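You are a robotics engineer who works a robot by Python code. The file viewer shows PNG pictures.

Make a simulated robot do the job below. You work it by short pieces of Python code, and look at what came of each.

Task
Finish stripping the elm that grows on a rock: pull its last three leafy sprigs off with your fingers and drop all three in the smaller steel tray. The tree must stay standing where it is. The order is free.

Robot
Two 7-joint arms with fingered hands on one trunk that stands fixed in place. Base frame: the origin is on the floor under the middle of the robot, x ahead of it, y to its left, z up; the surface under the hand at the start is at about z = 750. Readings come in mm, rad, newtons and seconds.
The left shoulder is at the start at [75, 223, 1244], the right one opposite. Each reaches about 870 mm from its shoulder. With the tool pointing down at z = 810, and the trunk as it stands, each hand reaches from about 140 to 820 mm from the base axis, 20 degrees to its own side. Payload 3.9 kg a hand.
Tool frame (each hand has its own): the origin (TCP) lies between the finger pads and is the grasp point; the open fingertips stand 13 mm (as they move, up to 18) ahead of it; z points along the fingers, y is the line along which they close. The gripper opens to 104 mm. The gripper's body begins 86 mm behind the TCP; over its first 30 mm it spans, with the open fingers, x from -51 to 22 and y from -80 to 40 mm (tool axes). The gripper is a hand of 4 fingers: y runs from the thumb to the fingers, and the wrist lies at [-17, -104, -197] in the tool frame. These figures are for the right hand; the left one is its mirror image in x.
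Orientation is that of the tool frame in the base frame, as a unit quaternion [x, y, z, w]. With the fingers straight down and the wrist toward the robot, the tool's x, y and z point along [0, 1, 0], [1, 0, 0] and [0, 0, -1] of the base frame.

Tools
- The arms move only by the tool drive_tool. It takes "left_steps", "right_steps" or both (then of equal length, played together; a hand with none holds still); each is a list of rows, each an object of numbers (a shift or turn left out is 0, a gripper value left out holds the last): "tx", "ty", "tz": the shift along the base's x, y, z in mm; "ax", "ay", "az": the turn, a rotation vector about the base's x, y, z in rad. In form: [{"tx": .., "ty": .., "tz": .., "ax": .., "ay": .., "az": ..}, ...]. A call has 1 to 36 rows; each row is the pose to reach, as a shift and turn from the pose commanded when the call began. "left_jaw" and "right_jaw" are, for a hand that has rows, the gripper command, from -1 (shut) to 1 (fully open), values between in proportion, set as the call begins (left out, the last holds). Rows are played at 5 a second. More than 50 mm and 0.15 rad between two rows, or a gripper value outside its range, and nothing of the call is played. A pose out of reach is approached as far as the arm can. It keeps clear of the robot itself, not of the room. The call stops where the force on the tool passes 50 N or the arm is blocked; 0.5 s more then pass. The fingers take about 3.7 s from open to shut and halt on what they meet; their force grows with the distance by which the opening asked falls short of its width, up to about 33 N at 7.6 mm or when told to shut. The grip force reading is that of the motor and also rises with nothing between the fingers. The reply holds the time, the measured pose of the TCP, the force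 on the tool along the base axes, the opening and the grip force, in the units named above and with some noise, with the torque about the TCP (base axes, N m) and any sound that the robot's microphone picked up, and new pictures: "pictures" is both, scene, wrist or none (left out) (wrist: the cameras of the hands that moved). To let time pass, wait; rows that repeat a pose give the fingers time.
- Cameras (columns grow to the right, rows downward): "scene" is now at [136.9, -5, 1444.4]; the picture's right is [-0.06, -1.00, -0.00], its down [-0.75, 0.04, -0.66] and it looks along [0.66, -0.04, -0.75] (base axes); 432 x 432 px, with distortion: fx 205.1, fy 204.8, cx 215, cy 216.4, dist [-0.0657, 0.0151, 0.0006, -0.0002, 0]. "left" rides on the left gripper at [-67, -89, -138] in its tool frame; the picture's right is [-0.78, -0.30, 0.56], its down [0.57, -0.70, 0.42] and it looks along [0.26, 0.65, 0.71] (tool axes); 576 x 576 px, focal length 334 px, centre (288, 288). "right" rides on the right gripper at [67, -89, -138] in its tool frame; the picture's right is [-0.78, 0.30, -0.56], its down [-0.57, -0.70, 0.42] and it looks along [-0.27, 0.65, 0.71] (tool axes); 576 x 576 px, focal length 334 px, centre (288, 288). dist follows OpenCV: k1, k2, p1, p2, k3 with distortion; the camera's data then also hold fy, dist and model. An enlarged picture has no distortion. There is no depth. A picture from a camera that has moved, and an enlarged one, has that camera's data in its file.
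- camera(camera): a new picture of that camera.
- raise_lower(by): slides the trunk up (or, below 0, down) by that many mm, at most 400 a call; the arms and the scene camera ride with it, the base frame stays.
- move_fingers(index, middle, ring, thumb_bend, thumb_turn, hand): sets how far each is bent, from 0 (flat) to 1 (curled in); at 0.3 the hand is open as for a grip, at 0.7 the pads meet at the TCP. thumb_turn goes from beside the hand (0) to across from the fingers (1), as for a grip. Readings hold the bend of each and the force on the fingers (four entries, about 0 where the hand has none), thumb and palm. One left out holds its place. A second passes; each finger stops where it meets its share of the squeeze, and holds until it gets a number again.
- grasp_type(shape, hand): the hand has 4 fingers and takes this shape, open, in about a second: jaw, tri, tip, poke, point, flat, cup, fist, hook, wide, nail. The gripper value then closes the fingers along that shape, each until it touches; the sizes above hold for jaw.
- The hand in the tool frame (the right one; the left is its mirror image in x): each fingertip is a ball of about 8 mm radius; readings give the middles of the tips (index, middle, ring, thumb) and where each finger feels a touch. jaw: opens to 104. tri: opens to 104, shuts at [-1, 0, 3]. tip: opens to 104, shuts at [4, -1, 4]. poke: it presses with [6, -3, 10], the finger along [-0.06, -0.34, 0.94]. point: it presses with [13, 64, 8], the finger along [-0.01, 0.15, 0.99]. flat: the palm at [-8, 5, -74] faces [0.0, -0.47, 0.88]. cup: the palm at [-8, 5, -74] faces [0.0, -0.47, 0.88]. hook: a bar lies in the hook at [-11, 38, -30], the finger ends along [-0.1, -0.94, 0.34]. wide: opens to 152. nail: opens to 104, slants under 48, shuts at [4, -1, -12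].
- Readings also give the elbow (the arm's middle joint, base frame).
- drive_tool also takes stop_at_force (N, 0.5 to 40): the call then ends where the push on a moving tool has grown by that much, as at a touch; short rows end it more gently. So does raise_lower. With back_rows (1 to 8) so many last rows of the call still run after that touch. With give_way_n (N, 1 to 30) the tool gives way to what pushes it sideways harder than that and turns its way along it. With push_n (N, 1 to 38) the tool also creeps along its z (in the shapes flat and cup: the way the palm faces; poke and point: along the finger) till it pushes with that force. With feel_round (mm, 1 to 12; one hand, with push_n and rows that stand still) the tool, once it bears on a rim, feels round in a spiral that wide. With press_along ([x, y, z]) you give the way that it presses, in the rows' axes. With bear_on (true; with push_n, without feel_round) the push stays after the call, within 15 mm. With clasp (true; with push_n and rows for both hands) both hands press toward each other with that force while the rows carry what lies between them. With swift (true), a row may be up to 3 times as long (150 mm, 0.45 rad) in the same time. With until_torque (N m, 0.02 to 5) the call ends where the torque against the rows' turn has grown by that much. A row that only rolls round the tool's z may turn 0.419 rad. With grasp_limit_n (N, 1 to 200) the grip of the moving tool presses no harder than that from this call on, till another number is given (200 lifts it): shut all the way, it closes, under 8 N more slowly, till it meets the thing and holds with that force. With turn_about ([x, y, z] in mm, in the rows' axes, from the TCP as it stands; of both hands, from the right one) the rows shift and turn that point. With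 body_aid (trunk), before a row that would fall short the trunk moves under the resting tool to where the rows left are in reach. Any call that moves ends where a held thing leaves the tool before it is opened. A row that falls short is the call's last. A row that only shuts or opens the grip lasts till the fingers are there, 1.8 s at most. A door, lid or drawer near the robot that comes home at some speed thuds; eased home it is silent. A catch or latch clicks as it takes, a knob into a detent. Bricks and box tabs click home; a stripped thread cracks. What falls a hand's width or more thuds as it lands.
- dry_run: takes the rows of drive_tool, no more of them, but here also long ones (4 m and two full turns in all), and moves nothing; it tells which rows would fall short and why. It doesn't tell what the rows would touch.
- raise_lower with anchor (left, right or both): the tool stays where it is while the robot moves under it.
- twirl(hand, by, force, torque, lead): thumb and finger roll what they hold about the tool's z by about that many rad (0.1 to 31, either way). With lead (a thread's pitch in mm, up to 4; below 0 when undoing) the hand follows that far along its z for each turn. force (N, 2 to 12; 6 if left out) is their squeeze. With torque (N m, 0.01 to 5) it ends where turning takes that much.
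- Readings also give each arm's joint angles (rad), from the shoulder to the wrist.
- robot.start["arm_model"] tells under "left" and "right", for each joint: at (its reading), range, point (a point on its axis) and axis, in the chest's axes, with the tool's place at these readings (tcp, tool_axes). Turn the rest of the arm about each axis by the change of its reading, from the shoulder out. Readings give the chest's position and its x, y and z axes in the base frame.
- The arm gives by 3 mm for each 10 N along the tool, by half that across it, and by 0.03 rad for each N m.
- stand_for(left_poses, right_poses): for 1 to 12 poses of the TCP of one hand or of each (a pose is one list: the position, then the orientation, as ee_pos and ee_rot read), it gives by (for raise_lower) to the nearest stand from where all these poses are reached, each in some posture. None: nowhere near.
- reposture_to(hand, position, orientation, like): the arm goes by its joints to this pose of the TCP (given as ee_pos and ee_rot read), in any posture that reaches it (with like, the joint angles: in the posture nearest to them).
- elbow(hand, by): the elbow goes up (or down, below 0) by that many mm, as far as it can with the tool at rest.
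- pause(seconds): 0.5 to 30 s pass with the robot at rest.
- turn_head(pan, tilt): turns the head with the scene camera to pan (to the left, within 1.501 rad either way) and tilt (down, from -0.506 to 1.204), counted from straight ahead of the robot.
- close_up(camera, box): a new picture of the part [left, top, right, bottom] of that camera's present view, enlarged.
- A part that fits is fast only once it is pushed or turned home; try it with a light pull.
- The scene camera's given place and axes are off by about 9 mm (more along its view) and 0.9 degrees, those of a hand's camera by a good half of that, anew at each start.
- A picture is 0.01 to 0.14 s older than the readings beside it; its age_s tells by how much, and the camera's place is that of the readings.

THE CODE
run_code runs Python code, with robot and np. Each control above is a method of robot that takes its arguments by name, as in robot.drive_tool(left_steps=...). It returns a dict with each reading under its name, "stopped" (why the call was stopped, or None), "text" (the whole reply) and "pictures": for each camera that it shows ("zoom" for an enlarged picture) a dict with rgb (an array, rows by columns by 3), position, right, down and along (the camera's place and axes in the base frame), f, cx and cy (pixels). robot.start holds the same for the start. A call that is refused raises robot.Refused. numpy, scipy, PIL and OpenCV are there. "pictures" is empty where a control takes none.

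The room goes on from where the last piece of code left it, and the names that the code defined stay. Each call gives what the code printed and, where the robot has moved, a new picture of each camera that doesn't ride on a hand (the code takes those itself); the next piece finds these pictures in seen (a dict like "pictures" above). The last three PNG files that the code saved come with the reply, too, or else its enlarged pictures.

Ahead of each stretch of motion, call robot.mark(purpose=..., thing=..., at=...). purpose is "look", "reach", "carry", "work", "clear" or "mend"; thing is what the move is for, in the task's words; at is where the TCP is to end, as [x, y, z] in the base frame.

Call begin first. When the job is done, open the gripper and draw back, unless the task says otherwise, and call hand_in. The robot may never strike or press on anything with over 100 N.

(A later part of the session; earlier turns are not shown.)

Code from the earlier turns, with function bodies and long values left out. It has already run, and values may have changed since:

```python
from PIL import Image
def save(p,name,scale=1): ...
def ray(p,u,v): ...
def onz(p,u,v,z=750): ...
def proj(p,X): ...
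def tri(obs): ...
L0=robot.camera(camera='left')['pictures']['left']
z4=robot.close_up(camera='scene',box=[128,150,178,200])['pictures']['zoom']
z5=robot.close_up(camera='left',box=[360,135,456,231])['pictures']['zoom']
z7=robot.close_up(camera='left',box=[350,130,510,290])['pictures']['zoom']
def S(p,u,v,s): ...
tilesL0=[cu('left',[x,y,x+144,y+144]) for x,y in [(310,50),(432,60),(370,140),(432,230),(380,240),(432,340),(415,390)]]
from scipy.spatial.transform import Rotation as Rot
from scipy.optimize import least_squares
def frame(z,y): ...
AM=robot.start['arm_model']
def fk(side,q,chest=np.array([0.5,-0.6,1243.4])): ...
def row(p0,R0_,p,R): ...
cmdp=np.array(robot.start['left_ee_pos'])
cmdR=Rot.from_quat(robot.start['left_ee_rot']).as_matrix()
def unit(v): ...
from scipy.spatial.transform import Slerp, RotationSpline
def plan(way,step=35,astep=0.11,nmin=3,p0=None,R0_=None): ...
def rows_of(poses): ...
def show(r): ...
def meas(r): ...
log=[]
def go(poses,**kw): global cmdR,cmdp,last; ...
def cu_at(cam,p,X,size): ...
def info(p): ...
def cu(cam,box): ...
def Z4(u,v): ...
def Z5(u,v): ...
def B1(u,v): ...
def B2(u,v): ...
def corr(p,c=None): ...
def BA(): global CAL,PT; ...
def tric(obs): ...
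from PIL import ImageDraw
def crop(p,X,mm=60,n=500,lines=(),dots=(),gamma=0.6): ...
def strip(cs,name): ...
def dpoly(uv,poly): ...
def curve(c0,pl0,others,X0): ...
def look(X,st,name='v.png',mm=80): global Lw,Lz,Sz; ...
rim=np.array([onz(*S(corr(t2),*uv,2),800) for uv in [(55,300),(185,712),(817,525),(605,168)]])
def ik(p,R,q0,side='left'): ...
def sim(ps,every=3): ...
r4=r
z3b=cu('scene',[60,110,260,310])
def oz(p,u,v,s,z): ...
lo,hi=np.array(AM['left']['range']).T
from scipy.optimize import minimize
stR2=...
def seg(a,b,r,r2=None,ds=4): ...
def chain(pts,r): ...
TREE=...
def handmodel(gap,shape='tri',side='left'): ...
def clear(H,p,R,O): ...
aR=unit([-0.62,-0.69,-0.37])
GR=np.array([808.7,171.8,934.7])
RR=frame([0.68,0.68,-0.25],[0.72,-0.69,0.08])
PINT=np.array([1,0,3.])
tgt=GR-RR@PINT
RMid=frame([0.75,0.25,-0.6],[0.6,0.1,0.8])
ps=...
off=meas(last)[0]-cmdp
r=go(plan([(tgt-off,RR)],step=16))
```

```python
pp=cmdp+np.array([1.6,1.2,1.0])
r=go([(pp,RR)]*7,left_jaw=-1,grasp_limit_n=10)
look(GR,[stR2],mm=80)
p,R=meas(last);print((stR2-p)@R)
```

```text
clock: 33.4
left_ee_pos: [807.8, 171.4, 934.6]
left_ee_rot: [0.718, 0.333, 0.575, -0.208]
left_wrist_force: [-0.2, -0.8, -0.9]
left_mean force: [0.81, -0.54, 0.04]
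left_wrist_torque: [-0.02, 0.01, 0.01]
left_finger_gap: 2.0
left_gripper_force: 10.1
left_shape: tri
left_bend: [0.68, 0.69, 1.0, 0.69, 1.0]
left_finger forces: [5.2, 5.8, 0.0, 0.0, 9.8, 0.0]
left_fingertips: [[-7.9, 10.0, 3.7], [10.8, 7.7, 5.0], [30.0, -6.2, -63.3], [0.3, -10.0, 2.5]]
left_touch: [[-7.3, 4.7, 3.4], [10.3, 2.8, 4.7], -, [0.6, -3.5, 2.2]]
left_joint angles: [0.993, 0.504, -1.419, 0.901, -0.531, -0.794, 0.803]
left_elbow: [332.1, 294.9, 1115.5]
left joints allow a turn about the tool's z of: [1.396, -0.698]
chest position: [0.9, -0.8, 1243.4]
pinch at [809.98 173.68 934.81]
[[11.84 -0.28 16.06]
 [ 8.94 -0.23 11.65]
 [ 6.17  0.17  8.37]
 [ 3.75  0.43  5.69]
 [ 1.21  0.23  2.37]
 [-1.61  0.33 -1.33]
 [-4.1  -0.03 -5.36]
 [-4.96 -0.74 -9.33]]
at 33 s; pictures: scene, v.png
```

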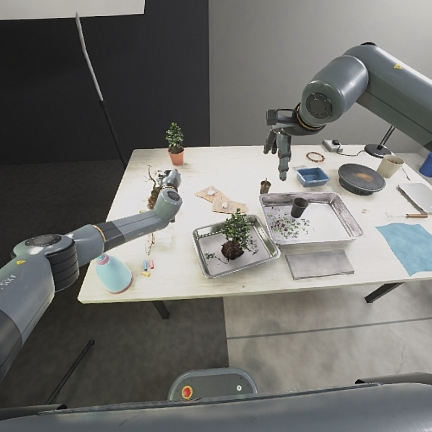

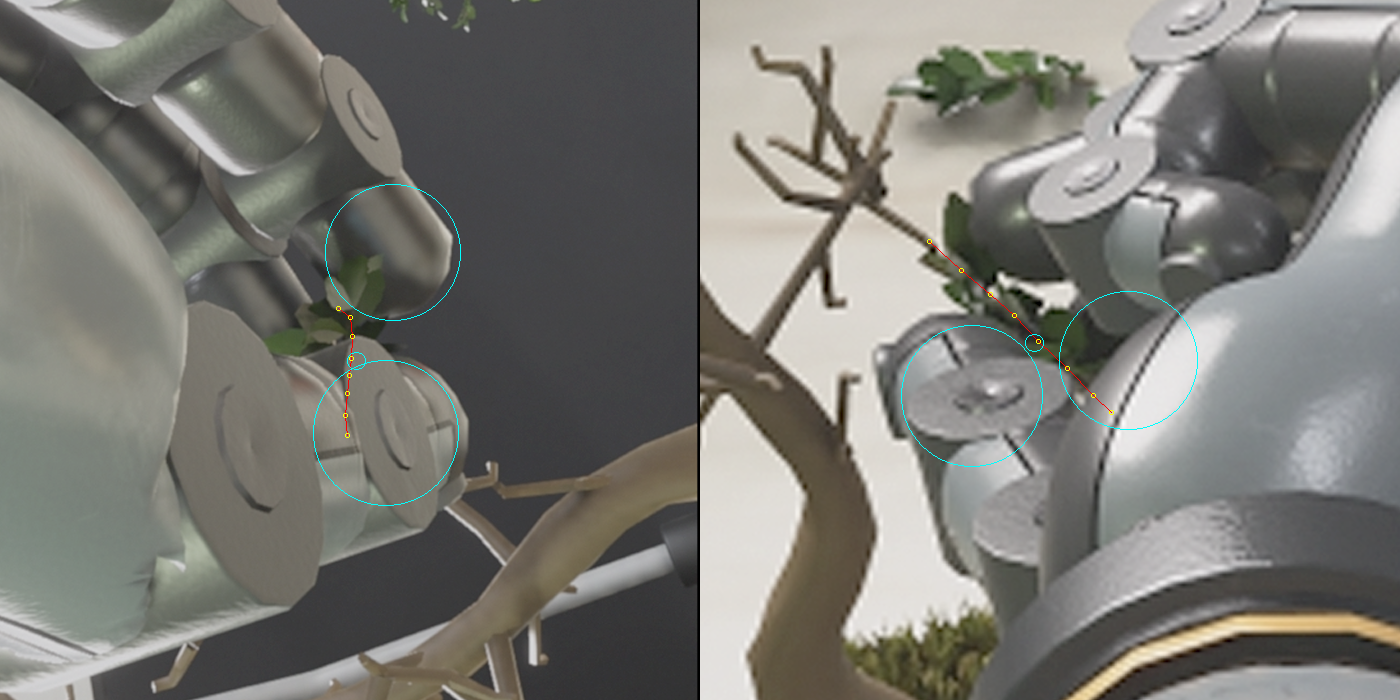

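```python
dR=unit([-0.63,-0.69,-0.35])
robot.mark(purpose='work',thing='right leafy sprig of the elm',at=(cmdp+11*dR).tolist())
r=go([(cmdp+dR*s,cmdR) for s in (1.5,3,4.5,6,7.5,9,11)],stop_at_force=10)
look(GR,[stR2],mm=80)
```

```text
clock: 35.2
left_ee_pos: [800.6, 163.4, 930.9]
left_ee_rot: [0.717, 0.333, 0.575, -0.209]
left_wrist_force: [-0.6, -1.0, 0.3]
left_wrist_torque: [0.03, 0.03, 0.01]
left_finger_gap: 2.9
left_gripper_force: 10.4
left_shape: tri
left_bend: [0.68, 0.7, 1.0, 0.68, 1.0]
left_finger forces: [4.8, 5.4, 0.1, 0.0, 10.1, 0.0]
left_fingertips: [[-7.9, 10.0, 3.7], [10.8, 7.7, 5.0], [30.1, -3.7, -64.0], [0.3, -10.0, 2.5]]
left_touch: [[-7.2, 5.4, 2.4], [9.7, 1.6, 5.0], -, [0.8, -3.7, 1.9]]
left_joint angles: [0.983, 0.499, -1.417, 0.922, -0.534, -0.82, 0.794]
left_elbow: [328.6, 295.5, 1113.4]
left joints allow a turn about the tool's z of: [1.396, -0.698]
chest position: [0.6, -0.9, 1243.4]
pinch at [802.77 165.69 931.11]
at 35 s; pictures: scene, v.png
```

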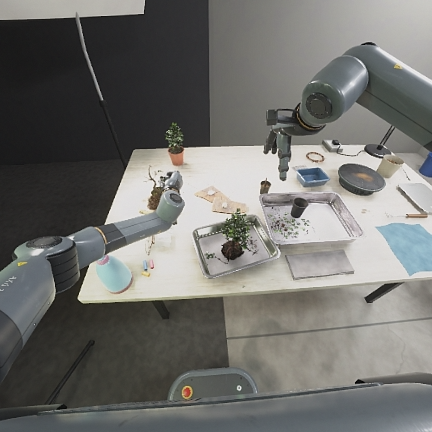

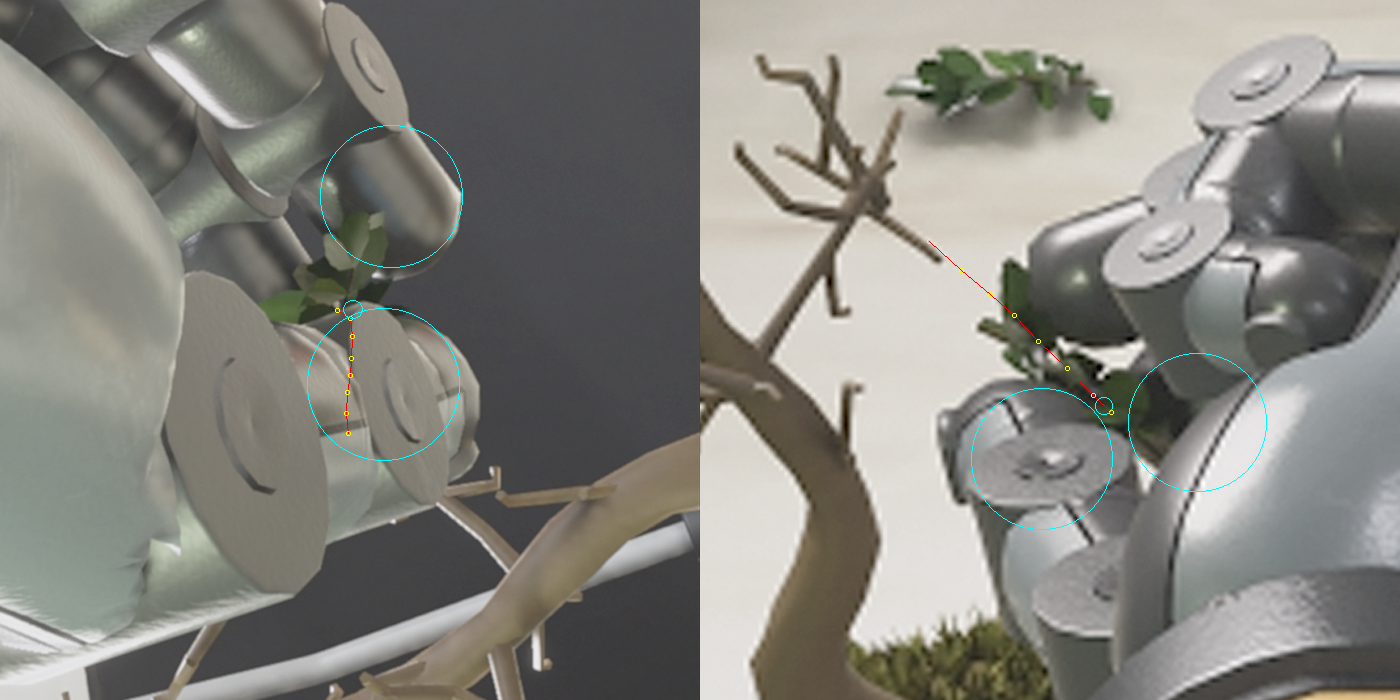

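```python
BUSH=np.array([[575,-103,785,50],[580,-112,865,65],[590,-110,915,55],[605,-110,945,25],[520,-128,845,15]],float)
TRAY=chain([list(a) for a in rim-[0,0,3]]+[list(rim[0]-[0,0,3])],5)
D2=np.array([597,-8,802.]);RD2=frame([0.2,-0.34,-0.92],[0.96,0.08,0.17])
SL=Slerp([0,1],Rot.from_matrix([cmdR,RD2]))
way=[(cmdp+np.array([-35,-30,0]),SL(0.08).as_matrix()),(np.array([665,70,905]),SL(0.7).as_matrix()),(D2+[5,15,45],RD2),(D2,RD2)]
ps=plan(way,step=40,astep=0.13)
H=handmodel(5)
c=[[clear(H,p,R,O)[0] for O in (TREE,BUSH,TRAY)] for p,R in ps];print(np.array(c).T)
dr=robot.dry_run(left_steps=rows_of(ps))['text'];print(dr);sim(ps)
if np.min(c)>8 and dr.startswith('every'):
    robot.mark(purpose='carry',thing='right leafy sprig to the smaller steel tray',at=D2.tolist())
    r=go(ps,pictures='wrist');save(r['pictures']['left'],'l.png',1.5)
```

```text
[[ 24.1  44.1  65.6  79.1  90.5 100.4 109.6 118.8 124.8 129.6 137.3 151.  170.6 192.4 212.7 228.5 234.2 235.7]
 [108.3  97.9  94.6  80.9  71.9  67.5  66.6  68.   71.1  74.9  79.   82.   82.9  63.6  46.1  38.5  38.4  35.7]
 [ 84.4  84.4  92.6 103.8 115.9 127.9 124.2 115.6 106.8  98.   89.5  81.1  70.6  58.9  45.4  33.5  16.9  11.8]]
every row is in reach
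left fingertips at the last pose, as now bent (base frame): [[609.0, -16.0, 803.0], [607.0, 2.0, 795.0], [581.0, 42.0, 850.0], [589.0, -9.0, 798.0]]
0 [792. 156. 931.] [ 0.97  0.51 -1.4   0.98 -0.51 -0.85  0.77] 0.0 el [ 329.  297. 1109.] wr [585.  98. 991.] cam [626. 106. 897.]
3 [739. 116. 930.] [ 0.89  0.55 -1.28  1.28 -0.34 -1.02  0.76] 0.0 el [ 314.  314. 1096.] wr [ 543.   64. 1024.] cam [575.  47. 928.]
6 [706.  97. 923.] [ 0.79  0.57 -1.14  1.46 -0.2  -1.06  0.87] 0.0 el [ 298.  326. 1081.] wr [ 526.   67. 1051.] cam [552.  20. 963.]
9 [678.  79. 910.] [ 0.68  0.58 -1.02  1.58 -0.08 -1.04  1.02] 0.0 el [ 275.  335. 1062.] wr [ 513.   82. 1061.] cam [536.  10. 991.]
12 [632.  42. 887.] [ 0.53  0.53 -0.93  1.68 -0.04 -1.    1.21] 0.0 el [ 240.  334. 1031.] wr [ 482.   85. 1046.] cam [ 506.   -5. 1002.]
15 [599.  -1. 826.] [ 0.38  0.41 -0.91  1.58 -0.14 -0.83  1.41] 0.0 el [203. 308. 997.] wr [457.  72. 982.] cam [485. -25. 960.]
17 [597.  -8. 802.] [ 0.37  0.37 -0.93  1.5  -0.2  -0.78  1.45] 0.0 el [199. 297. 992.] wr [455.  66. 958.] cam [483. -31. 936.]
clock: 39.4
left_ee_pos: [599.0, -6.8, 802.1]
left_ee_rot: [0.674, 0.71, -0.058, 0.193]
left_wrist_force: [0.2, 0.3, -0.1]
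left_wrist_torque: [-0.01, 0.02, 0.01]
left_finger_gap: 3.2
left_gripper_force: 10.4
left_shape: tri
left_bend: [0.68, 0.7, 1.0, 0.68, 1.0]
left_finger forces: [5.1, 5.2, 0.1, 0.1, 10.3, 0.0]
left_fingertips: [[-7.9, 10.0, 3.7], [10.8, 7.7, 5.0], [30.1, -3.7, -64.0], [0.1, -9.6, 2.3]]
left_touch: [[-7.5, 5.3, 2.1], [9.9, 2.4, 4.7], -, [1.3, -4.3, 2.0]]
left_joint angles: [0.372, 0.37, -0.923, 1.494, -0.188, -0.771, 1.44]
left_elbow: [200.4, 293.4, 992.2]
left joints allow a turn about the tool's z of: [2.618, -1.222]
chest position: [0.6, -0.8, 1243.6]
at 39 s; pictures: scene, l.png
```

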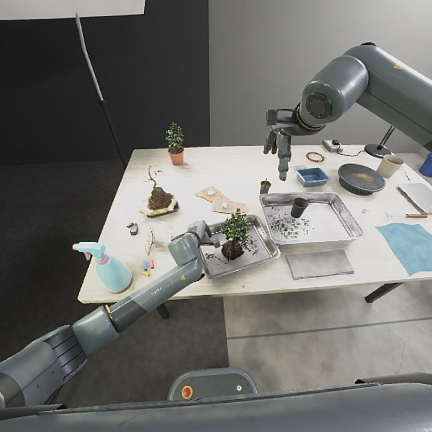

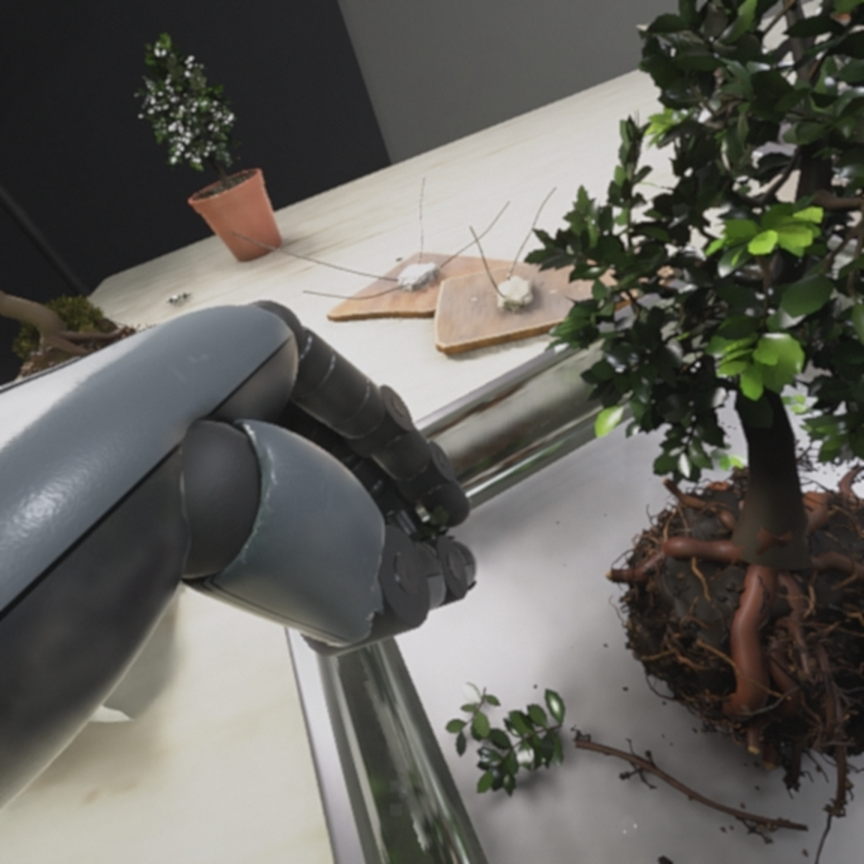

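```python
robot.mark(purpose='clear',thing='right leafy sprig in the smaller steel tray',at=D2.tolist())
r=go([(cmdp,cmdR)],left_jaw=-0.42,pictures='wrist')
d1=cu('left',[220,300,460,540]);save(d1,'l.png',1.5)
z3c=cu('scene',[60,110,260,310]);save(z3c,'s.png',2)
z1c=cu('scene',[120,145,200,225]);save(z1c,'s2.png',2)
```

```text
clock: 40.9
left_ee_pos: [599.1, -6.4, 802.4]
left_ee_rot: [0.674, 0.71, -0.057, 0.194]
left_wrist_force: [0.8, -0.1, -0.6]
left_mean force: [0.02, 0.13, -0.01]
left_wrist_torque: [-0.02, 0.0, -0.01]
left_finger_gap: 30.8
left_gripper_force: 0.1
left_shape: tri
left_bend: [0.59, 0.58, 0.95, 0.58, 1.0]
left_finger forces: [0.1, 0.0, 0.0, 0.1, 0.0, 0.1]
left_fingertips: [[-9.1, 23.4, 3.5], [11.1, 22.9, 3.6], [30.8, -6.7, -54.4], [0.0, -24.3, 2.9]]
left_joint angles: [0.372, 0.37, -0.923, 1.496, -0.188, -0.771, 1.438]
left_elbow: [200.4, 293.4, 992.2]
left joints allow a turn about the tool's z of: [2.618, -1.222]
chest position: [0.5, -0.7, 1243.6]
at 41 s; pictures: scene, l.png, s.png, s2.png
```

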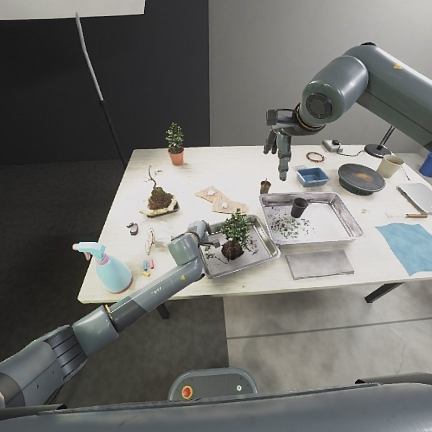

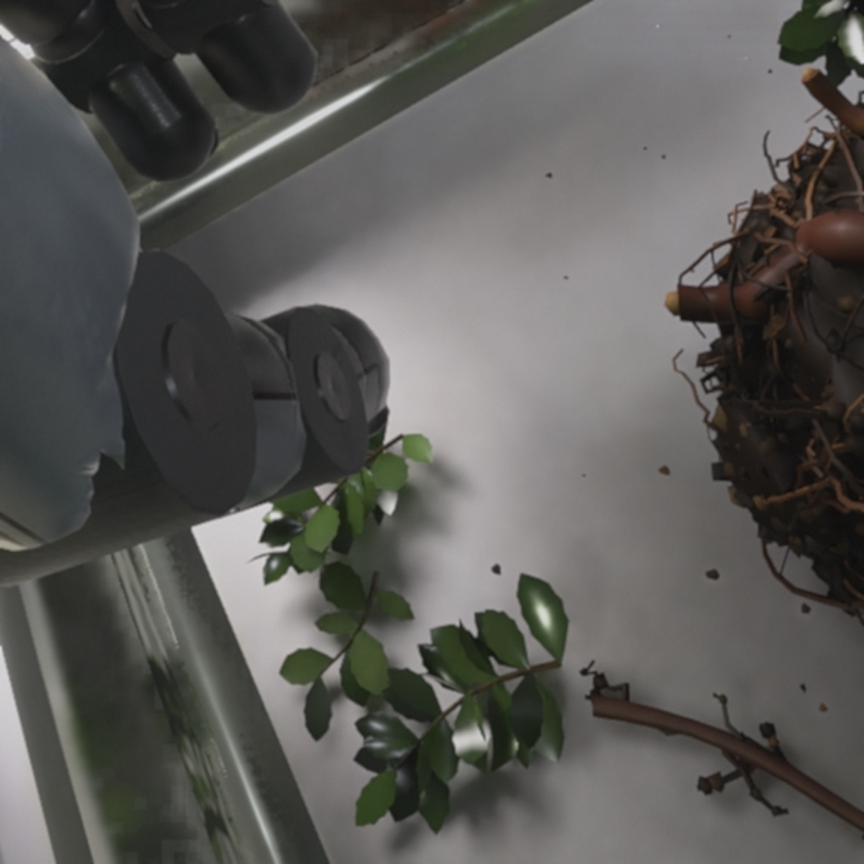

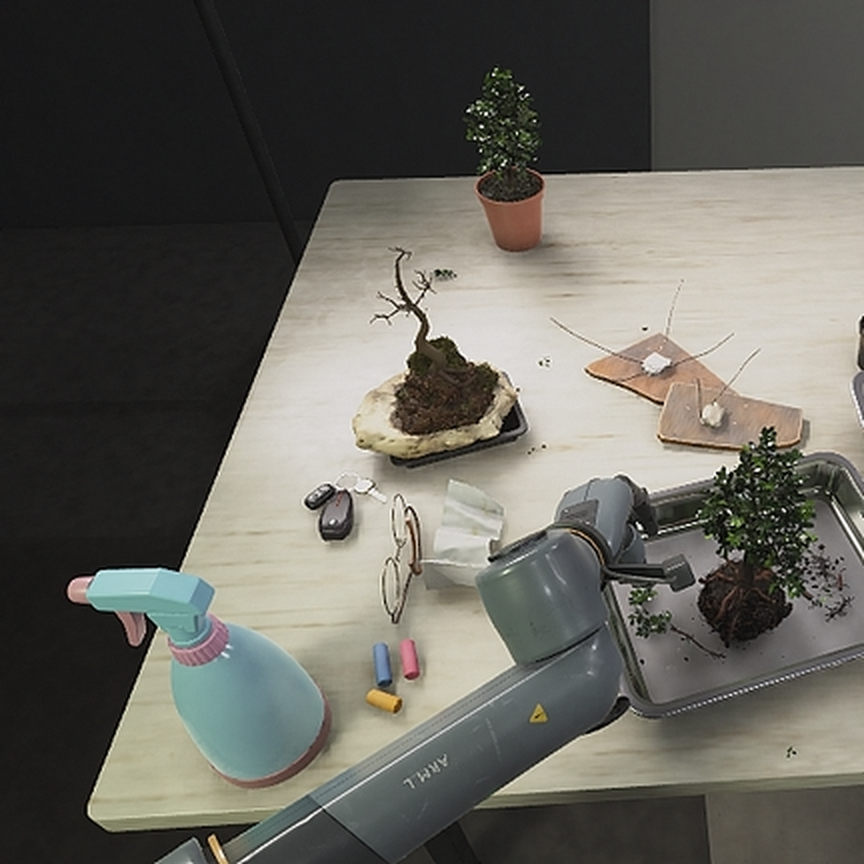

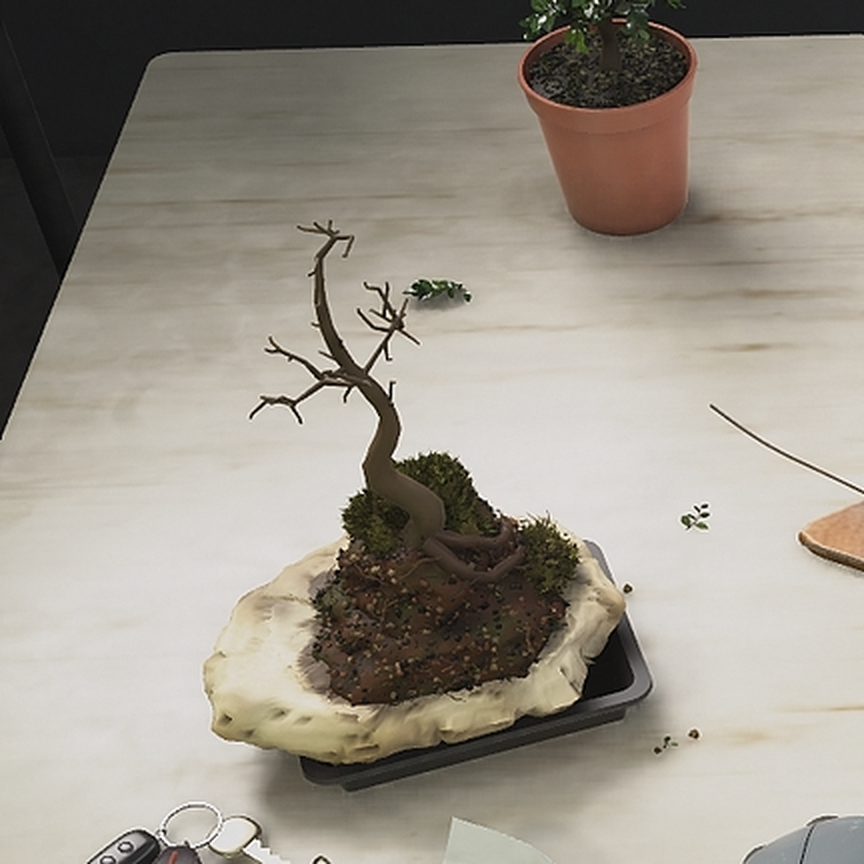

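```python
def pose7(p,R): return [float(a) for a in p]+[float(a) for a in Rot.from_matrix(R).as_quat()]
R=frame([0.75,0,-0.66],[0.66,0,0.75])
for x in (900,920,930,940,950):
    print(x,robot.stand_for(left_poses=[pose7([x,280,830],R)])['text'])
R=frame([0.88,0,-0.47],[0.47,0,0.88])
print(robot.dry_run(left_steps=[row(cmdp,cmdR,[650,150,1100],R),row(cmdp,cmdR,[850,223,1244],R),row(cmdp,cmdR,[1000,223,1244],R)])['text'])
print('bottle nozzle',*tric([S(z3c,70,590,2),(L0,432,433)]),'back',*tric([S(z3c,207,582,2),(L0,509,396)]))
print('bottle base',[oz(z3c,*uv,2,750) for uv in [(331,728),(258,788),(300,773),(220,772)]])
print('table',[oz(z3c,*uv,2,750) for uv in [(88,815),(330,181),(860,773)]])
print('rock',[oz(z1c,*uv,2,790) for uv in [(204,668),(215,715),(240,600),(335,540),(340,735)]])
print('rock',[oz(z7,*uv,1.5,790) for uv in [(203,655),(210,600),(235,530),(268,487),(225,725),(285,770)]])
print('moss',*tric([S(z4,550,622,2),S(z5,520,555,1.5)]),*tric([S(z4,408,720,2),S(z5,365,740,1.5)]))
save(tilesL0[-1],'a.png',1.5)
cz=cu('right',[140,470,330,576]);save(cz,'b.png',1.5)
```

```text
900 by: -400.0
920 by: None
930 by: None
940 by: None
950 by: None
left hand would fall short: row 3 (row 3: the arm is stretched; short by 58.0 mm and 0.0 rad; no clear posture reaches the last pose from here; with body_aid the robot looks for a place from which the rows are in reach)
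left fingertips at the last pose, as now bent (base frame): [[1015.0, 214.0, 1263.0], [1015.0, 234.0, 1263.0], [950.0, 253.0, 1263.0], [992.0, 223.0, 1222.0]]
bottle nozzle [468.75 372.06 973.01] [0.7, 0.7] back [469.37 287.34 971.07] [1.7, 1.7]
bottle base [array([468.24, 268.53, 750.  ]), array([419.67, 317.24, 750.  ]), array([430.24, 285.97, 750.  ]), array([434.91, 351.97, 750.  ])]
table [array([405.67, 446.54, 750.  ]), array([1374.34,  455.07,  750.  ]), array([ 403.34, -177.48,  750.  ])]
rock [array([800.41, 301.57, 790.  ]), array([772.56, 291.86, 790.  ]), array([841.6 , 293.86, 790.  ]), array([878.62, 258.5 , 790.  ]), array([758.42, 238.66, 790.  ])]
rock [array([839.25, 292.26, 790.  ]), array([859.39, 277.64, 790.  ]), array([880.88, 253.84, 790.  ]), array([888.87, 234.04, 790.  ]), array([806.19, 301.3 , 790.  ]), array([774.64, 293.96, 790.  ])]
moss [838.63 193.72 872.77] [0.5, 0.5] [846.86 236.88 839.41] [3.6, 3.6]
at 41 s; pictures: scene, a.png, b.png
```

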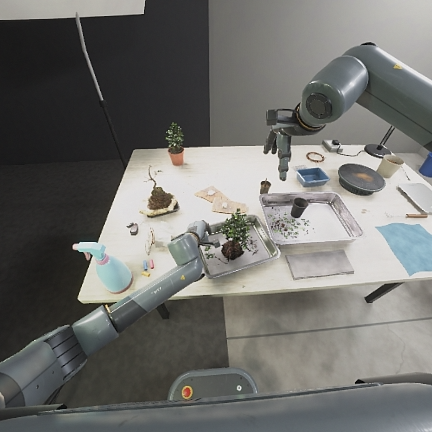

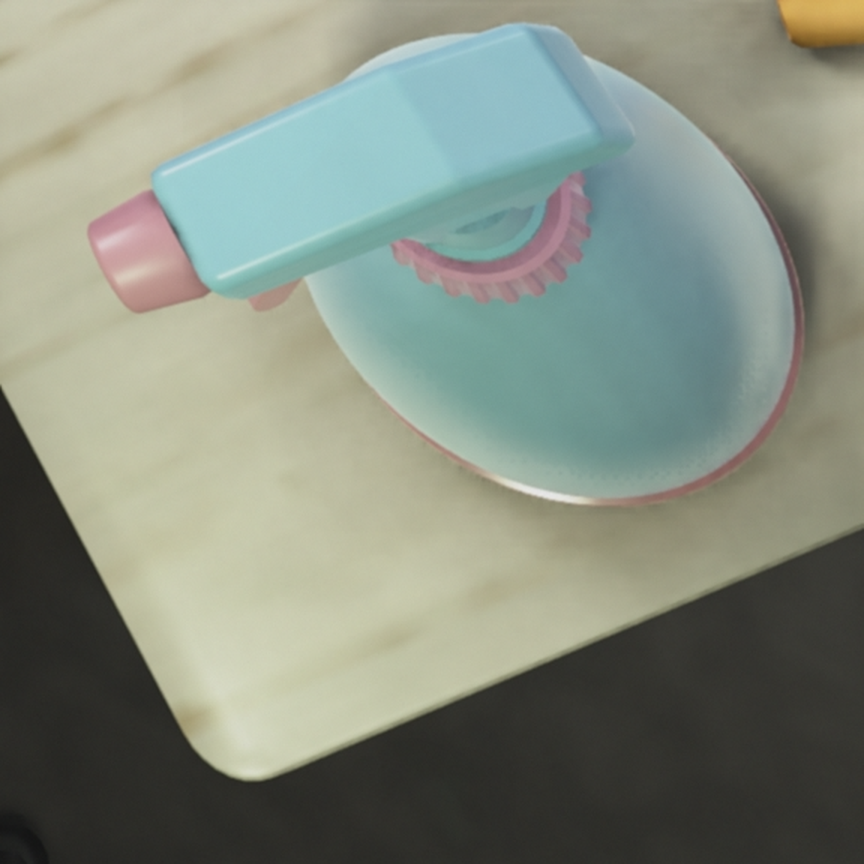

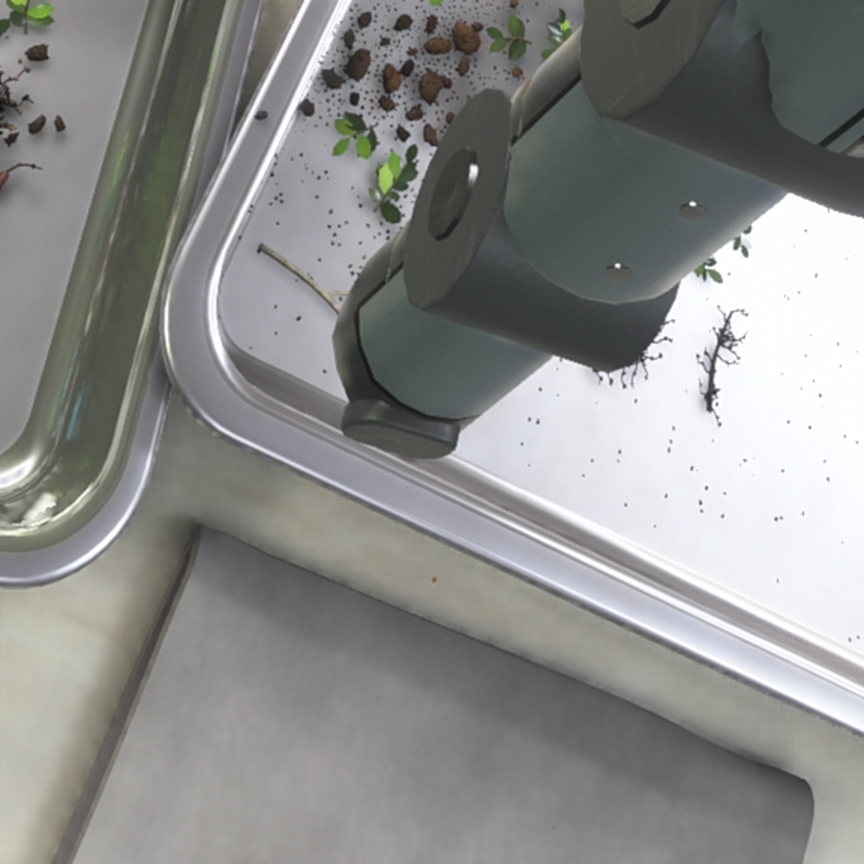

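```python
bz=cu('scene',[68,228,140,300]);save(bz,'a.png',2)
def overlay(p,W,s=2,name='o.png',col=(255,0,0)):
    q=corr(p);I=Image.fromarray(np.asarray(p['rgb']).astype(np.uint8));I=I.resize((int(I.width*s),int(I.height*s)),Image.LANCZOS);D=ImageDraw.Draw(I)
    for w in W:
        d=(w[:3]-q['position'])@q['along']
        if d<20: continue
        a=(proj(q,w[:3])+.5)*s-.5;rr=w[3]*q['f']/d*s;D.ellipse([a[0]-rr,a[1]-rr,a[0]+rr,a[1]+rr],outline=col)
    I.save(name)
def armpts(r,side='left'):
    p,R,pts=fk(side,np.array(r[side+'_joint angles']),np.array(r['chest position']));return p,R,pts
for rr,pic,nm in [(last,z3c,'o1.png'),(log[8],z3b,'o2.png')]:
    p,R,pts=armpts(rr);print(rr['clock'],p,pts)
    W=np.vstack([np.c_[pts[3:],[50,45,45,40]],np.r_[p+R@[-67,-89,-138],15][None],np.c_[pts[3:],[2]*4]])
    overlay(pic,W,2,nm)
```

```text
40.9 [598.8   -7.95 802.93] [[  70.4   153.   1243.6 ]
 [  77.81  222.09 1244.99]
 [ 109.29  251.71 1169.74]
 [ 200.05  296.71  991.97]
 [ 275.82  223.36  951.22]
 [ 457.07   66.47  958.57]
 [ 498.27   54.17  924.17]]
22.2 [ 805.51  216.62 1019.36] [[  70.4   153.1  1243.6 ]
 [  86.38  220.33 1250.99]
 [ 153.96  229.31 1197.31]
 [ 328.9   235.59 1091.37]
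 [ 437.77  205.11 1092.39]
 [ 658.09  170.3  1180.51]
 [ 688.29  188.66 1138.29]]
at 41 s; pictures: a.png, o1.png, o2.png
```

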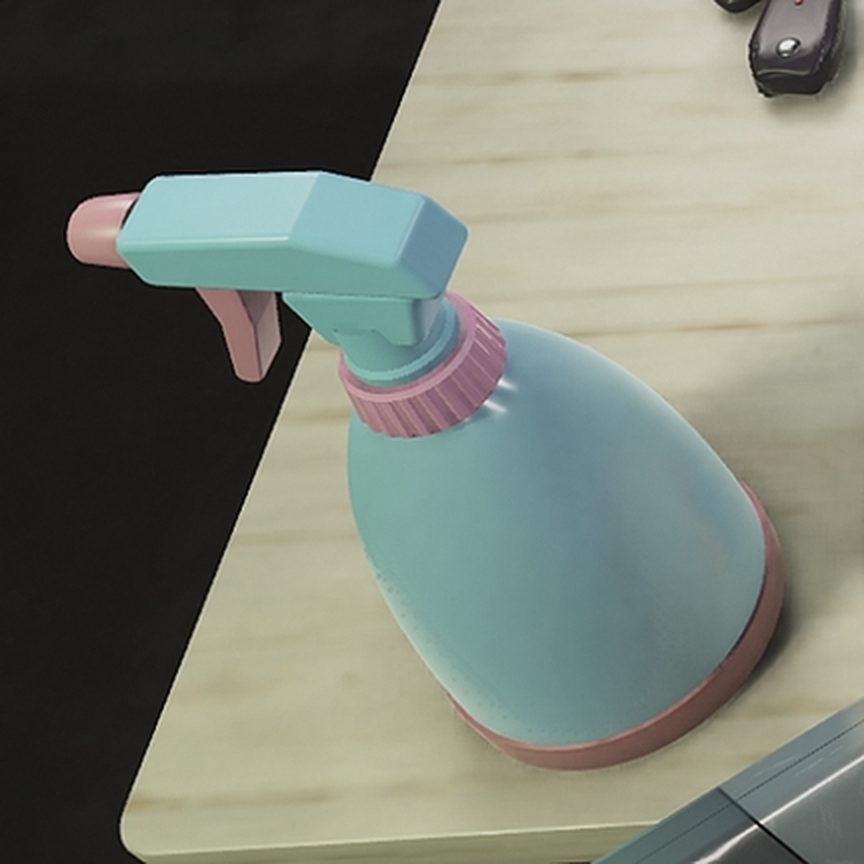

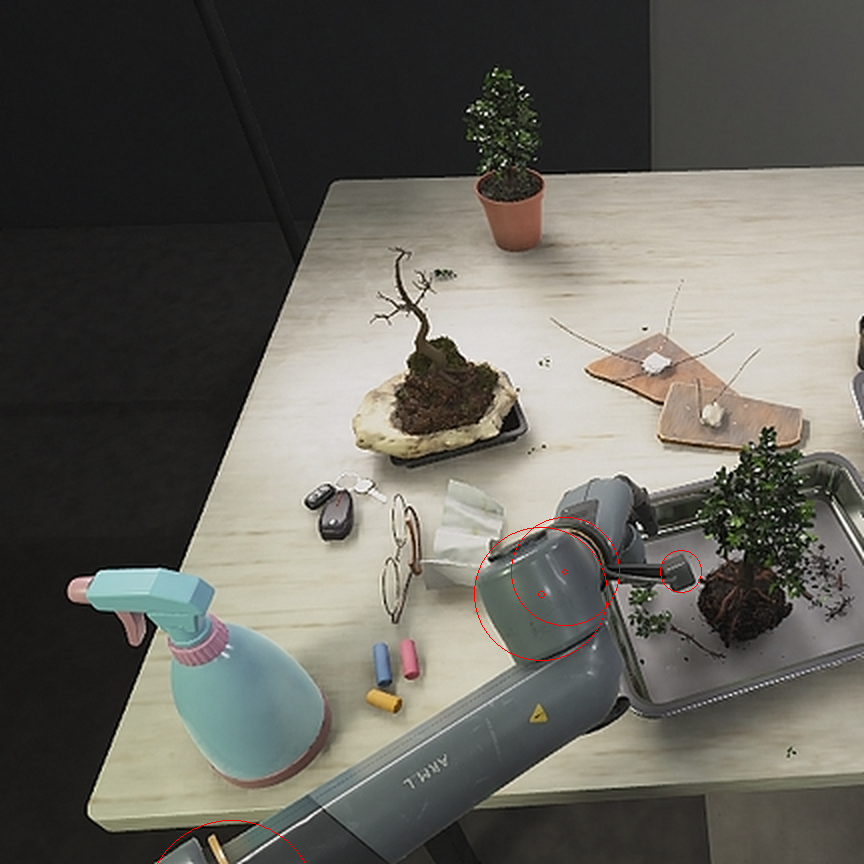

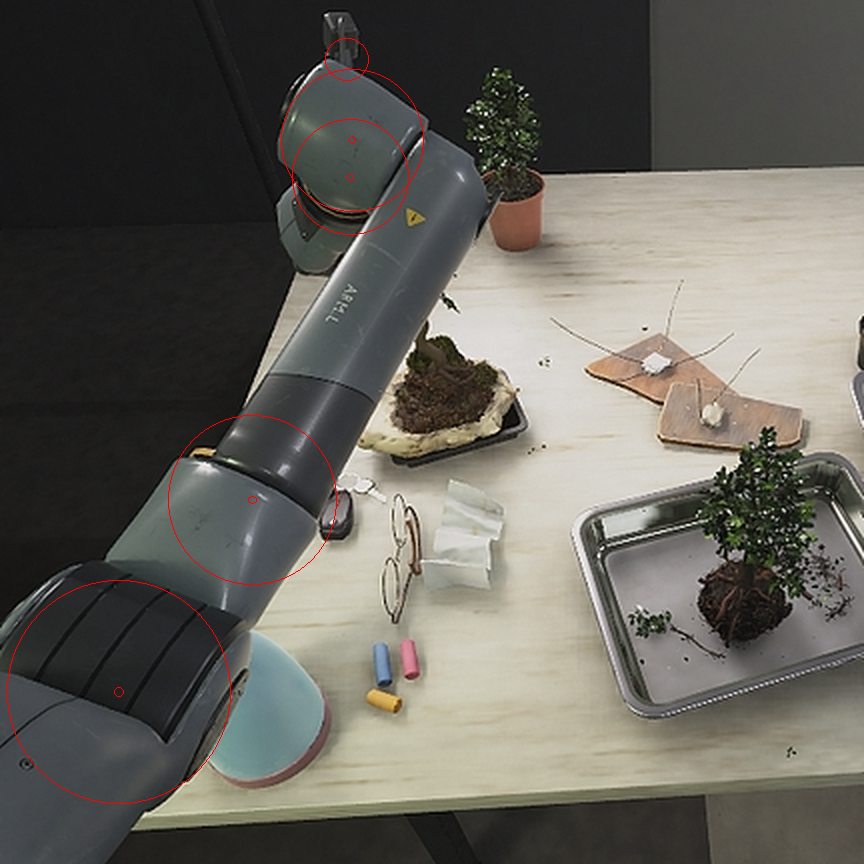

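```python
tl=tilesL0[-1];tl['cam']='left'
hp={'front far':[(156,177),(157,166)],'front near':[(128,235),(220,284)],'ridge far':[(323,172),(388,70)],'ridge near':[(290,243),(445,186)],'back far':[(424,197),(527,27)],'back near':[(394,265),(597,135)],'back low far':[(467,234),(563,30)],'back low near':[(440,297),(634,140)]}
for k,(a,b) in hp.items(): print(k,*tric([S(bz,*a,2),S(tl,*b,1.5)]))
bp=np.array([oz(bz,*uv,2,751) for uv in [(781,600),(765,660),(720,715),(650,757),(570,771),(510,760)]])
s=least_squares(lambda x:np.linalg.norm(bp[:,:2]-x[:2],axis=1)-x[2],[470,318,50]);print('base',s.x,s.fun)
def fk2(side,q,chest):
    m=AM[side];R=np.eye(3);t=np.zeros(3);pts=[];ax=[]
    for i in range(7):
        p=np.array(m['point'][i]);a=np.array(m['axis'][i]);pts.append(R@p+t+chest);ax.append(R@a)
        Ri=Rot.from_rotvec(a*(q[i]-m['at'][i])).as_matrix()
        t=t+R@(p-Ri@p);R=R@Ri
    return R@np.array(m['tcp'])+t+chest,R@np.array(m['tool_axes']).T,np.array(pts),np.array(ax)
for rr,pic in [(last,z3c),(log[8],z3b)]:
    p,R,pts,ax=fk2('left',np.array(rr['left_joint angles']),np.array(rr['chest position']))
    print([proj(corr(pic),pts[5]+s*ax[5])*2 for s in (-95,-62,-45,45,62,95)])
    print('axis5 miss',np.linalg.norm(np.cross(pts[5]-pts[4],ax[4])),(pts[5]-pts[4])@ax[5])
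```

```text
front far [477.26 353.94 979.57] [0.7, 0.7]
front near [458.43 354.06 981.01] [2.3, 2.3]
ridge far [474.15 312.99 981.99] [1.4, 1.4]
ridge near [456.46 316.35 978.43] [1.4, 1.4]
back far [471.89 291.6  973.39] [0.9, 0.9]
back near [453.92 293.46 971.88] [0.6, 0.6]
back low far [471.81 287.1  957.45] [0.5, 0.5]
back low near [453.56 288.73 957.1 ] [0.9, 0.9]
base [465.16 315.77  47.83] [-0.67  0.76  0.47 -0.41 -0.83  0.68]
[array([478.62, 467.36]), array([500.36, 511.61]), array([511.49, 534.28]), array([569.76, 652.87]), array([580.64, 675.01]), array([601.64, 717.74])]
axis5 miss 61.5971407564369 -61.60068
[array([201.94,  49.61]), array([255.76,  81.94]), array([282.73,  98.14]), array([417.59, 179.16]), array([441.66, 193.62]), array([487.21, 220.98])]
axis5 miss 61.59714075643681 -61.60067999999991
at 41 s; pictures: none, as the robot has not moved
```

```python
ROCK=np.vstack([chain([(800,287,782),(778,281,780),(770,238,778),(788,150,778),(830,138,782),(875,170,782),(877,232,782),(870,248,782),(850,268,782),(835,280,782),(800,287,782)],16),
 [[822,205,800,58],[835,205,845,32],[835,225,830,25],[815,255,785,28],[825,160,805,28]]])
SMALL=np.vstack([chain([(721,249,772),(566,227,772)],24),chain([(740,290,755),(665,300,755),(700,330,755)],16),chain([(600,170,760),(720,170,760)],35)])
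POT=np.array([[1215,160,790,48],[1215,160,830,55]],float)
def handmodel(gap,shape='tri',side='left'):
    h=gap/2+8;o=[]
    o.append(chain([(-14,15,-88),(-12,0.4*h+32,-45),(-10,0.75*h+18,-18),(-9,h,4)],11)[:-3:2]);o.append([[-9,h,4,8]])
    if shape in('tri','jaw'): o.append(chain([(10,18,-88),(11,0.4*h+34,-45),(11,0.75*h+18,-18),(11,h,4)],11)[:-3:2]);o.append([[11,h,4,8]])
    else: o.append(chain([(10,18,-88),(11,32,-40),(11,8,-28),(11,-3,-48)],11)[::2])
    if shape=='jaw': o.append(chain([(38,15,-90),(38,0.4*h+32,-48),(35,0.75*h+18,-22),(32,h,0)],12)[:-3:2]);o.append([[32,h,0,8]])
    else: o.append(chain([(38,15,-90),(37,28,-45),(32,5,-33),(30,-7,-54)],12)[::2])
    o+= [[[0,-h,3,9]],seg((0,-h-4,-18),(0,-0.6*h-22,-48),13,16,8),seg((0,-0.6*h-22,-48),(0,-35,-95),16,24,8)]
    o+= [seg((x,5,-92),(x*0.5+8,-50,-135),22,28,10) for x in (-3,13,29)]
    o+= [seg((17,-71,-153),(17,-104,-197),42,52,10),seg((17,-80,-160),(-74,-92,-144),14,20,8)]
    o=np.vstack(o)
    if side=='right': o[:,0]*=-1
    return o
def armmodel(pts,ax,sg=1):
    t=np.linspace(0,1,12)[:,None]
    f=lambda a,b,r,r2:np.c_[a+(b-a)*t,r+(r2-r)*t]
    return np.vstack([f(pts[2],pts[3],55,62),f(pts[3],pts[4],62,45),f(pts[4],pts[5]+sg*62*ax[5],40,42)])
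BL=223.
def bottlemodel(bx=0): # tool frame
    return np.vstack([chain([(bx-20,0,5),(bx+48,0,5)],11),chain([(bx+28,0,20),(bx+36,0,55)],7),seg((bx,0,20),(bx,0,60),18),seg((bx,0,95),(bx,0,BL-15),33,49,10)])
def lowrim(p,R,bx=0,r=48,L=BL):
    c=p+R@[bx,0,L];a=R[:,2];d=unit(np.array([0,0,-1.])+a*a[2]);return c+r*d
def mind(W,O): return (np.linalg.norm(W[:,None,:3]-O[None,:,:3],axis=-1)-W[:,3:4]-O[None,:,3]).min()
def tw_(H,p,R): return np.c_[p+H[:,:3]@R.T,H[:,3]]
HJ=handmodel(21,'jaw');BM=bottlemodel();TR=TREE[::2];RK=ROCK[::2] if False else np.vstack([ROCK[:-5:3],ROCK[-5:]]);SM=SMALL[::4]
def state(x):
    p,R,pts,ax=fk2('left',x[:7],np.array([0.5,-0.6,x[7]*100]));return p,R,pts,ax
def cons(x,mg=12):
    p,R,pts,ax=state(x);W=np.vstack([tw_(HJ,p,R),armmodel(pts,ax)]);Bw=tw_(BM,p,R);WB=np.vstack([W,Bw])
    tab=np.hypot(np.maximum(403-W[:,0],0),np.maximum(W[:,2]-750,0))-W[:,3]
    return np.array([mind(WB,TR)-mg-3,mind(WB,RK)-mg,mind(WB,SM)-mg,tab.min()-mg,643-np.linalg.norm(pts[5]-[75,223,x[7]*100])])/10
res=[]
for yv in ([0.3,0.95,0],[0.3,0.9,0.3],[0.3,0.9,-0.3]):
    R=frame([0.94,-0.3,-0.14],yv)
    q,e=ik(np.array([890,320,835+340]),R,np.array(r4['left_joint angles']))
    s=minimize(lambda x:-lowrim(*state(x)[:2])[0]/100,np.r_[q,9.0],method='SLSQP',bounds=list(zip(lo+0.1,hi-0.1))+[(8,12.5)],constraints=[{'type':'ineq','fun':cons},{'type':'eq','fun':lambda x:(lowrim(*state(x)[:2])[1:]-[248,752])/10}],options={'maxiter':200})
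    p,R,pts,ax=state(s.x);print(s.x,'\nrim',lowrim(p,R),'tcp',p,'z',R[:,2],'y',R[:,1],'wr',pts[5],'el',pts[3],cons(s.x)*10);res.append(s.x)
```

```text
[ 1.21  0.38 -0.42  0.49  0.04 -0.65  2.76  9.14] 
rim [1132.03  248.    752.  ] tcp [925.31 310.19 825.69] z [ 0.95 -0.29 -0.12] y [ 0.18  0.81 -0.56] wr [715.71 273.03 893.02] el [370.12 252.72 858.55] [16.09  0.   -0.    4.1   0.  ]
[ 0.59 -0.3   2.47  0.13  0.13  1.91 -2.9  12.41] 
rim [-58.63 248.   752.  ] tcp [129.49 133.66 692.25] z [-0.76  0.46  0.46] y [-0.16  0.55 -0.82] wr [306.21  -2.78 693.44] el [200.18 145.01 990.56] [448.73 388.82 202.69   0.     6.8 ]
[ 1.21  0.38 -0.41  0.49  0.04 -0.65  2.76  9.14] 
rim [1132.03  248.    752.  ] tcp [925.31 310.2  825.68] z [ 0.95 -0.29 -0.12] y [ 0.18  0.81 -0.56] wr [715.7  273.05 893.01] el [370.12 252.71 858.56] [16.11 -0.   -0.    4.09  0.  ]
at 41 s; pictures: none, as the robot has not moved
```

```python
BOT=np.vstack([seg((465,316,765),(465,316,880),49,33,10),seg((465,316,900),(465,316,950),18),seg((463,297,968),(469,362,968),13)])
RB=frame([0,0,-1],[0.997,-0.075,0]);GB=np.array([465.3,315.5,973.])
off=np.array([1.7,0.8,0.3])
SL=Slerp([0,1],Rot.from_matrix([cmdR,RB]))
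ps=plan([(cmdp+[-3,25,65],cmdR),(np.array([540,150,1015]),SL(0.5).as_matrix()),(GB+[8,-25,62],RB),(GB-off+[0,0,35],RB)],step=42)
def simc(ps,H,obs,chest=None,side='left',q=None):
    q=np.array(last[side+'_joint angles']) if q is None else q;chest=np.array(last['chest position']) if chest is None else chest;out=[]
    for p,R in ps:
        q,e=ik(p-chest+[0.5,-0.6,1243.4],R,q,side);_,_,pts,ax=fk2(side,q,chest)
        W=np.vstack([tw_(H,p,R),armmodel(pts,ax)]);out.append([mind(W,O) for O in obs]+[e])
    print(np.array(out).T.round(0));print('q',q);return np.array(out)
c=simc(ps,handmodel(40),[BOT,BUSH,TRAY])
dr=robot.dry_run(left_steps=rows_of(ps+[(GB,RB)]))['text'];print(dr)
if c[:,:3].min()>8 and dr.startswith('every'):
    robot.mark(purpose='mend',thing='spray bottle, as a reach for the fallen sprig',at=GB.tolist())
    r=go(ps,left_jaw=-0.2,pictures='wrist');Lb=r['pictures']['left'];Lb['cam']='left';save(Lb,'l.png',1.5)
    bz2=cu('scene',[55,205,140,290]);save(bz2,'s.png',2)
    lbz=cu('left',[200,290,440,530]);save(lbz,'l2.png',1.5)
```

```text
[[139. 132. 122. 118. 121. 132. 149. 125.  97.  66.  47.  41.  29.  24.]
 [ 38.  44.  57.  84. 108. 140. 176. 215. 253. 292. 330. 359. 367. 369.]
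 [ 20.  36.  59.  92. 129. 167. 203. 231. 256. 284. 312. 333. 332. 331.]
 [  0.   0.   0.   0.   0.   0.   0.   0.   0.   0.   0.   0.   0.   0.]]
q [-0.22  1.13  0.07  2.44  0.79 -1.26  0.64]
every row is in reach
left fingertips at the last pose, as now bent (base frame): [[489.0, 305.0, 969.0], [490.0, 325.0, 969.0], [461.0, 346.0, 1027.0], [442.0, 318.0, 970.0]]
clock: 44.8
left_ee_pos: [463.8, 315.6, 1009.1]
left_ee_rot: [0.733, 0.681, 0.0, 0.0]
left_wrist_force: [0.2, -0.4, 0.9]
left_wrist_torque: [-0.01, -0.02, 0.04]
left_finger_gap: 41.5
left_gripper_force: 0.0
left_shape: tri
left_bend: [0.54, 0.54, 0.95, 0.54, 1.0]
left_finger forces: [0.0, 0.0, 0.0, 0.0, 0.1, 0.1]
left_fingertips: [[-8.7, 29.0, 3.8], [10.9, 27.7, 4.3], [30.8, -6.7, -54.4], [0.0, -30.2, 3.1]]
left_joint angles: [-0.25, 1.23, 0.063, 2.433, 0.82, -1.183, 0.698]
left_elbow: [49.4, 501.4, 1147.7]
left joints allow a turn about the tool's z of: [3.84, -1.92]
chest position: [0.8, 0.1, 1243.7]
at 45 s; pictures: scene, l.png, s.png, l2.png
```

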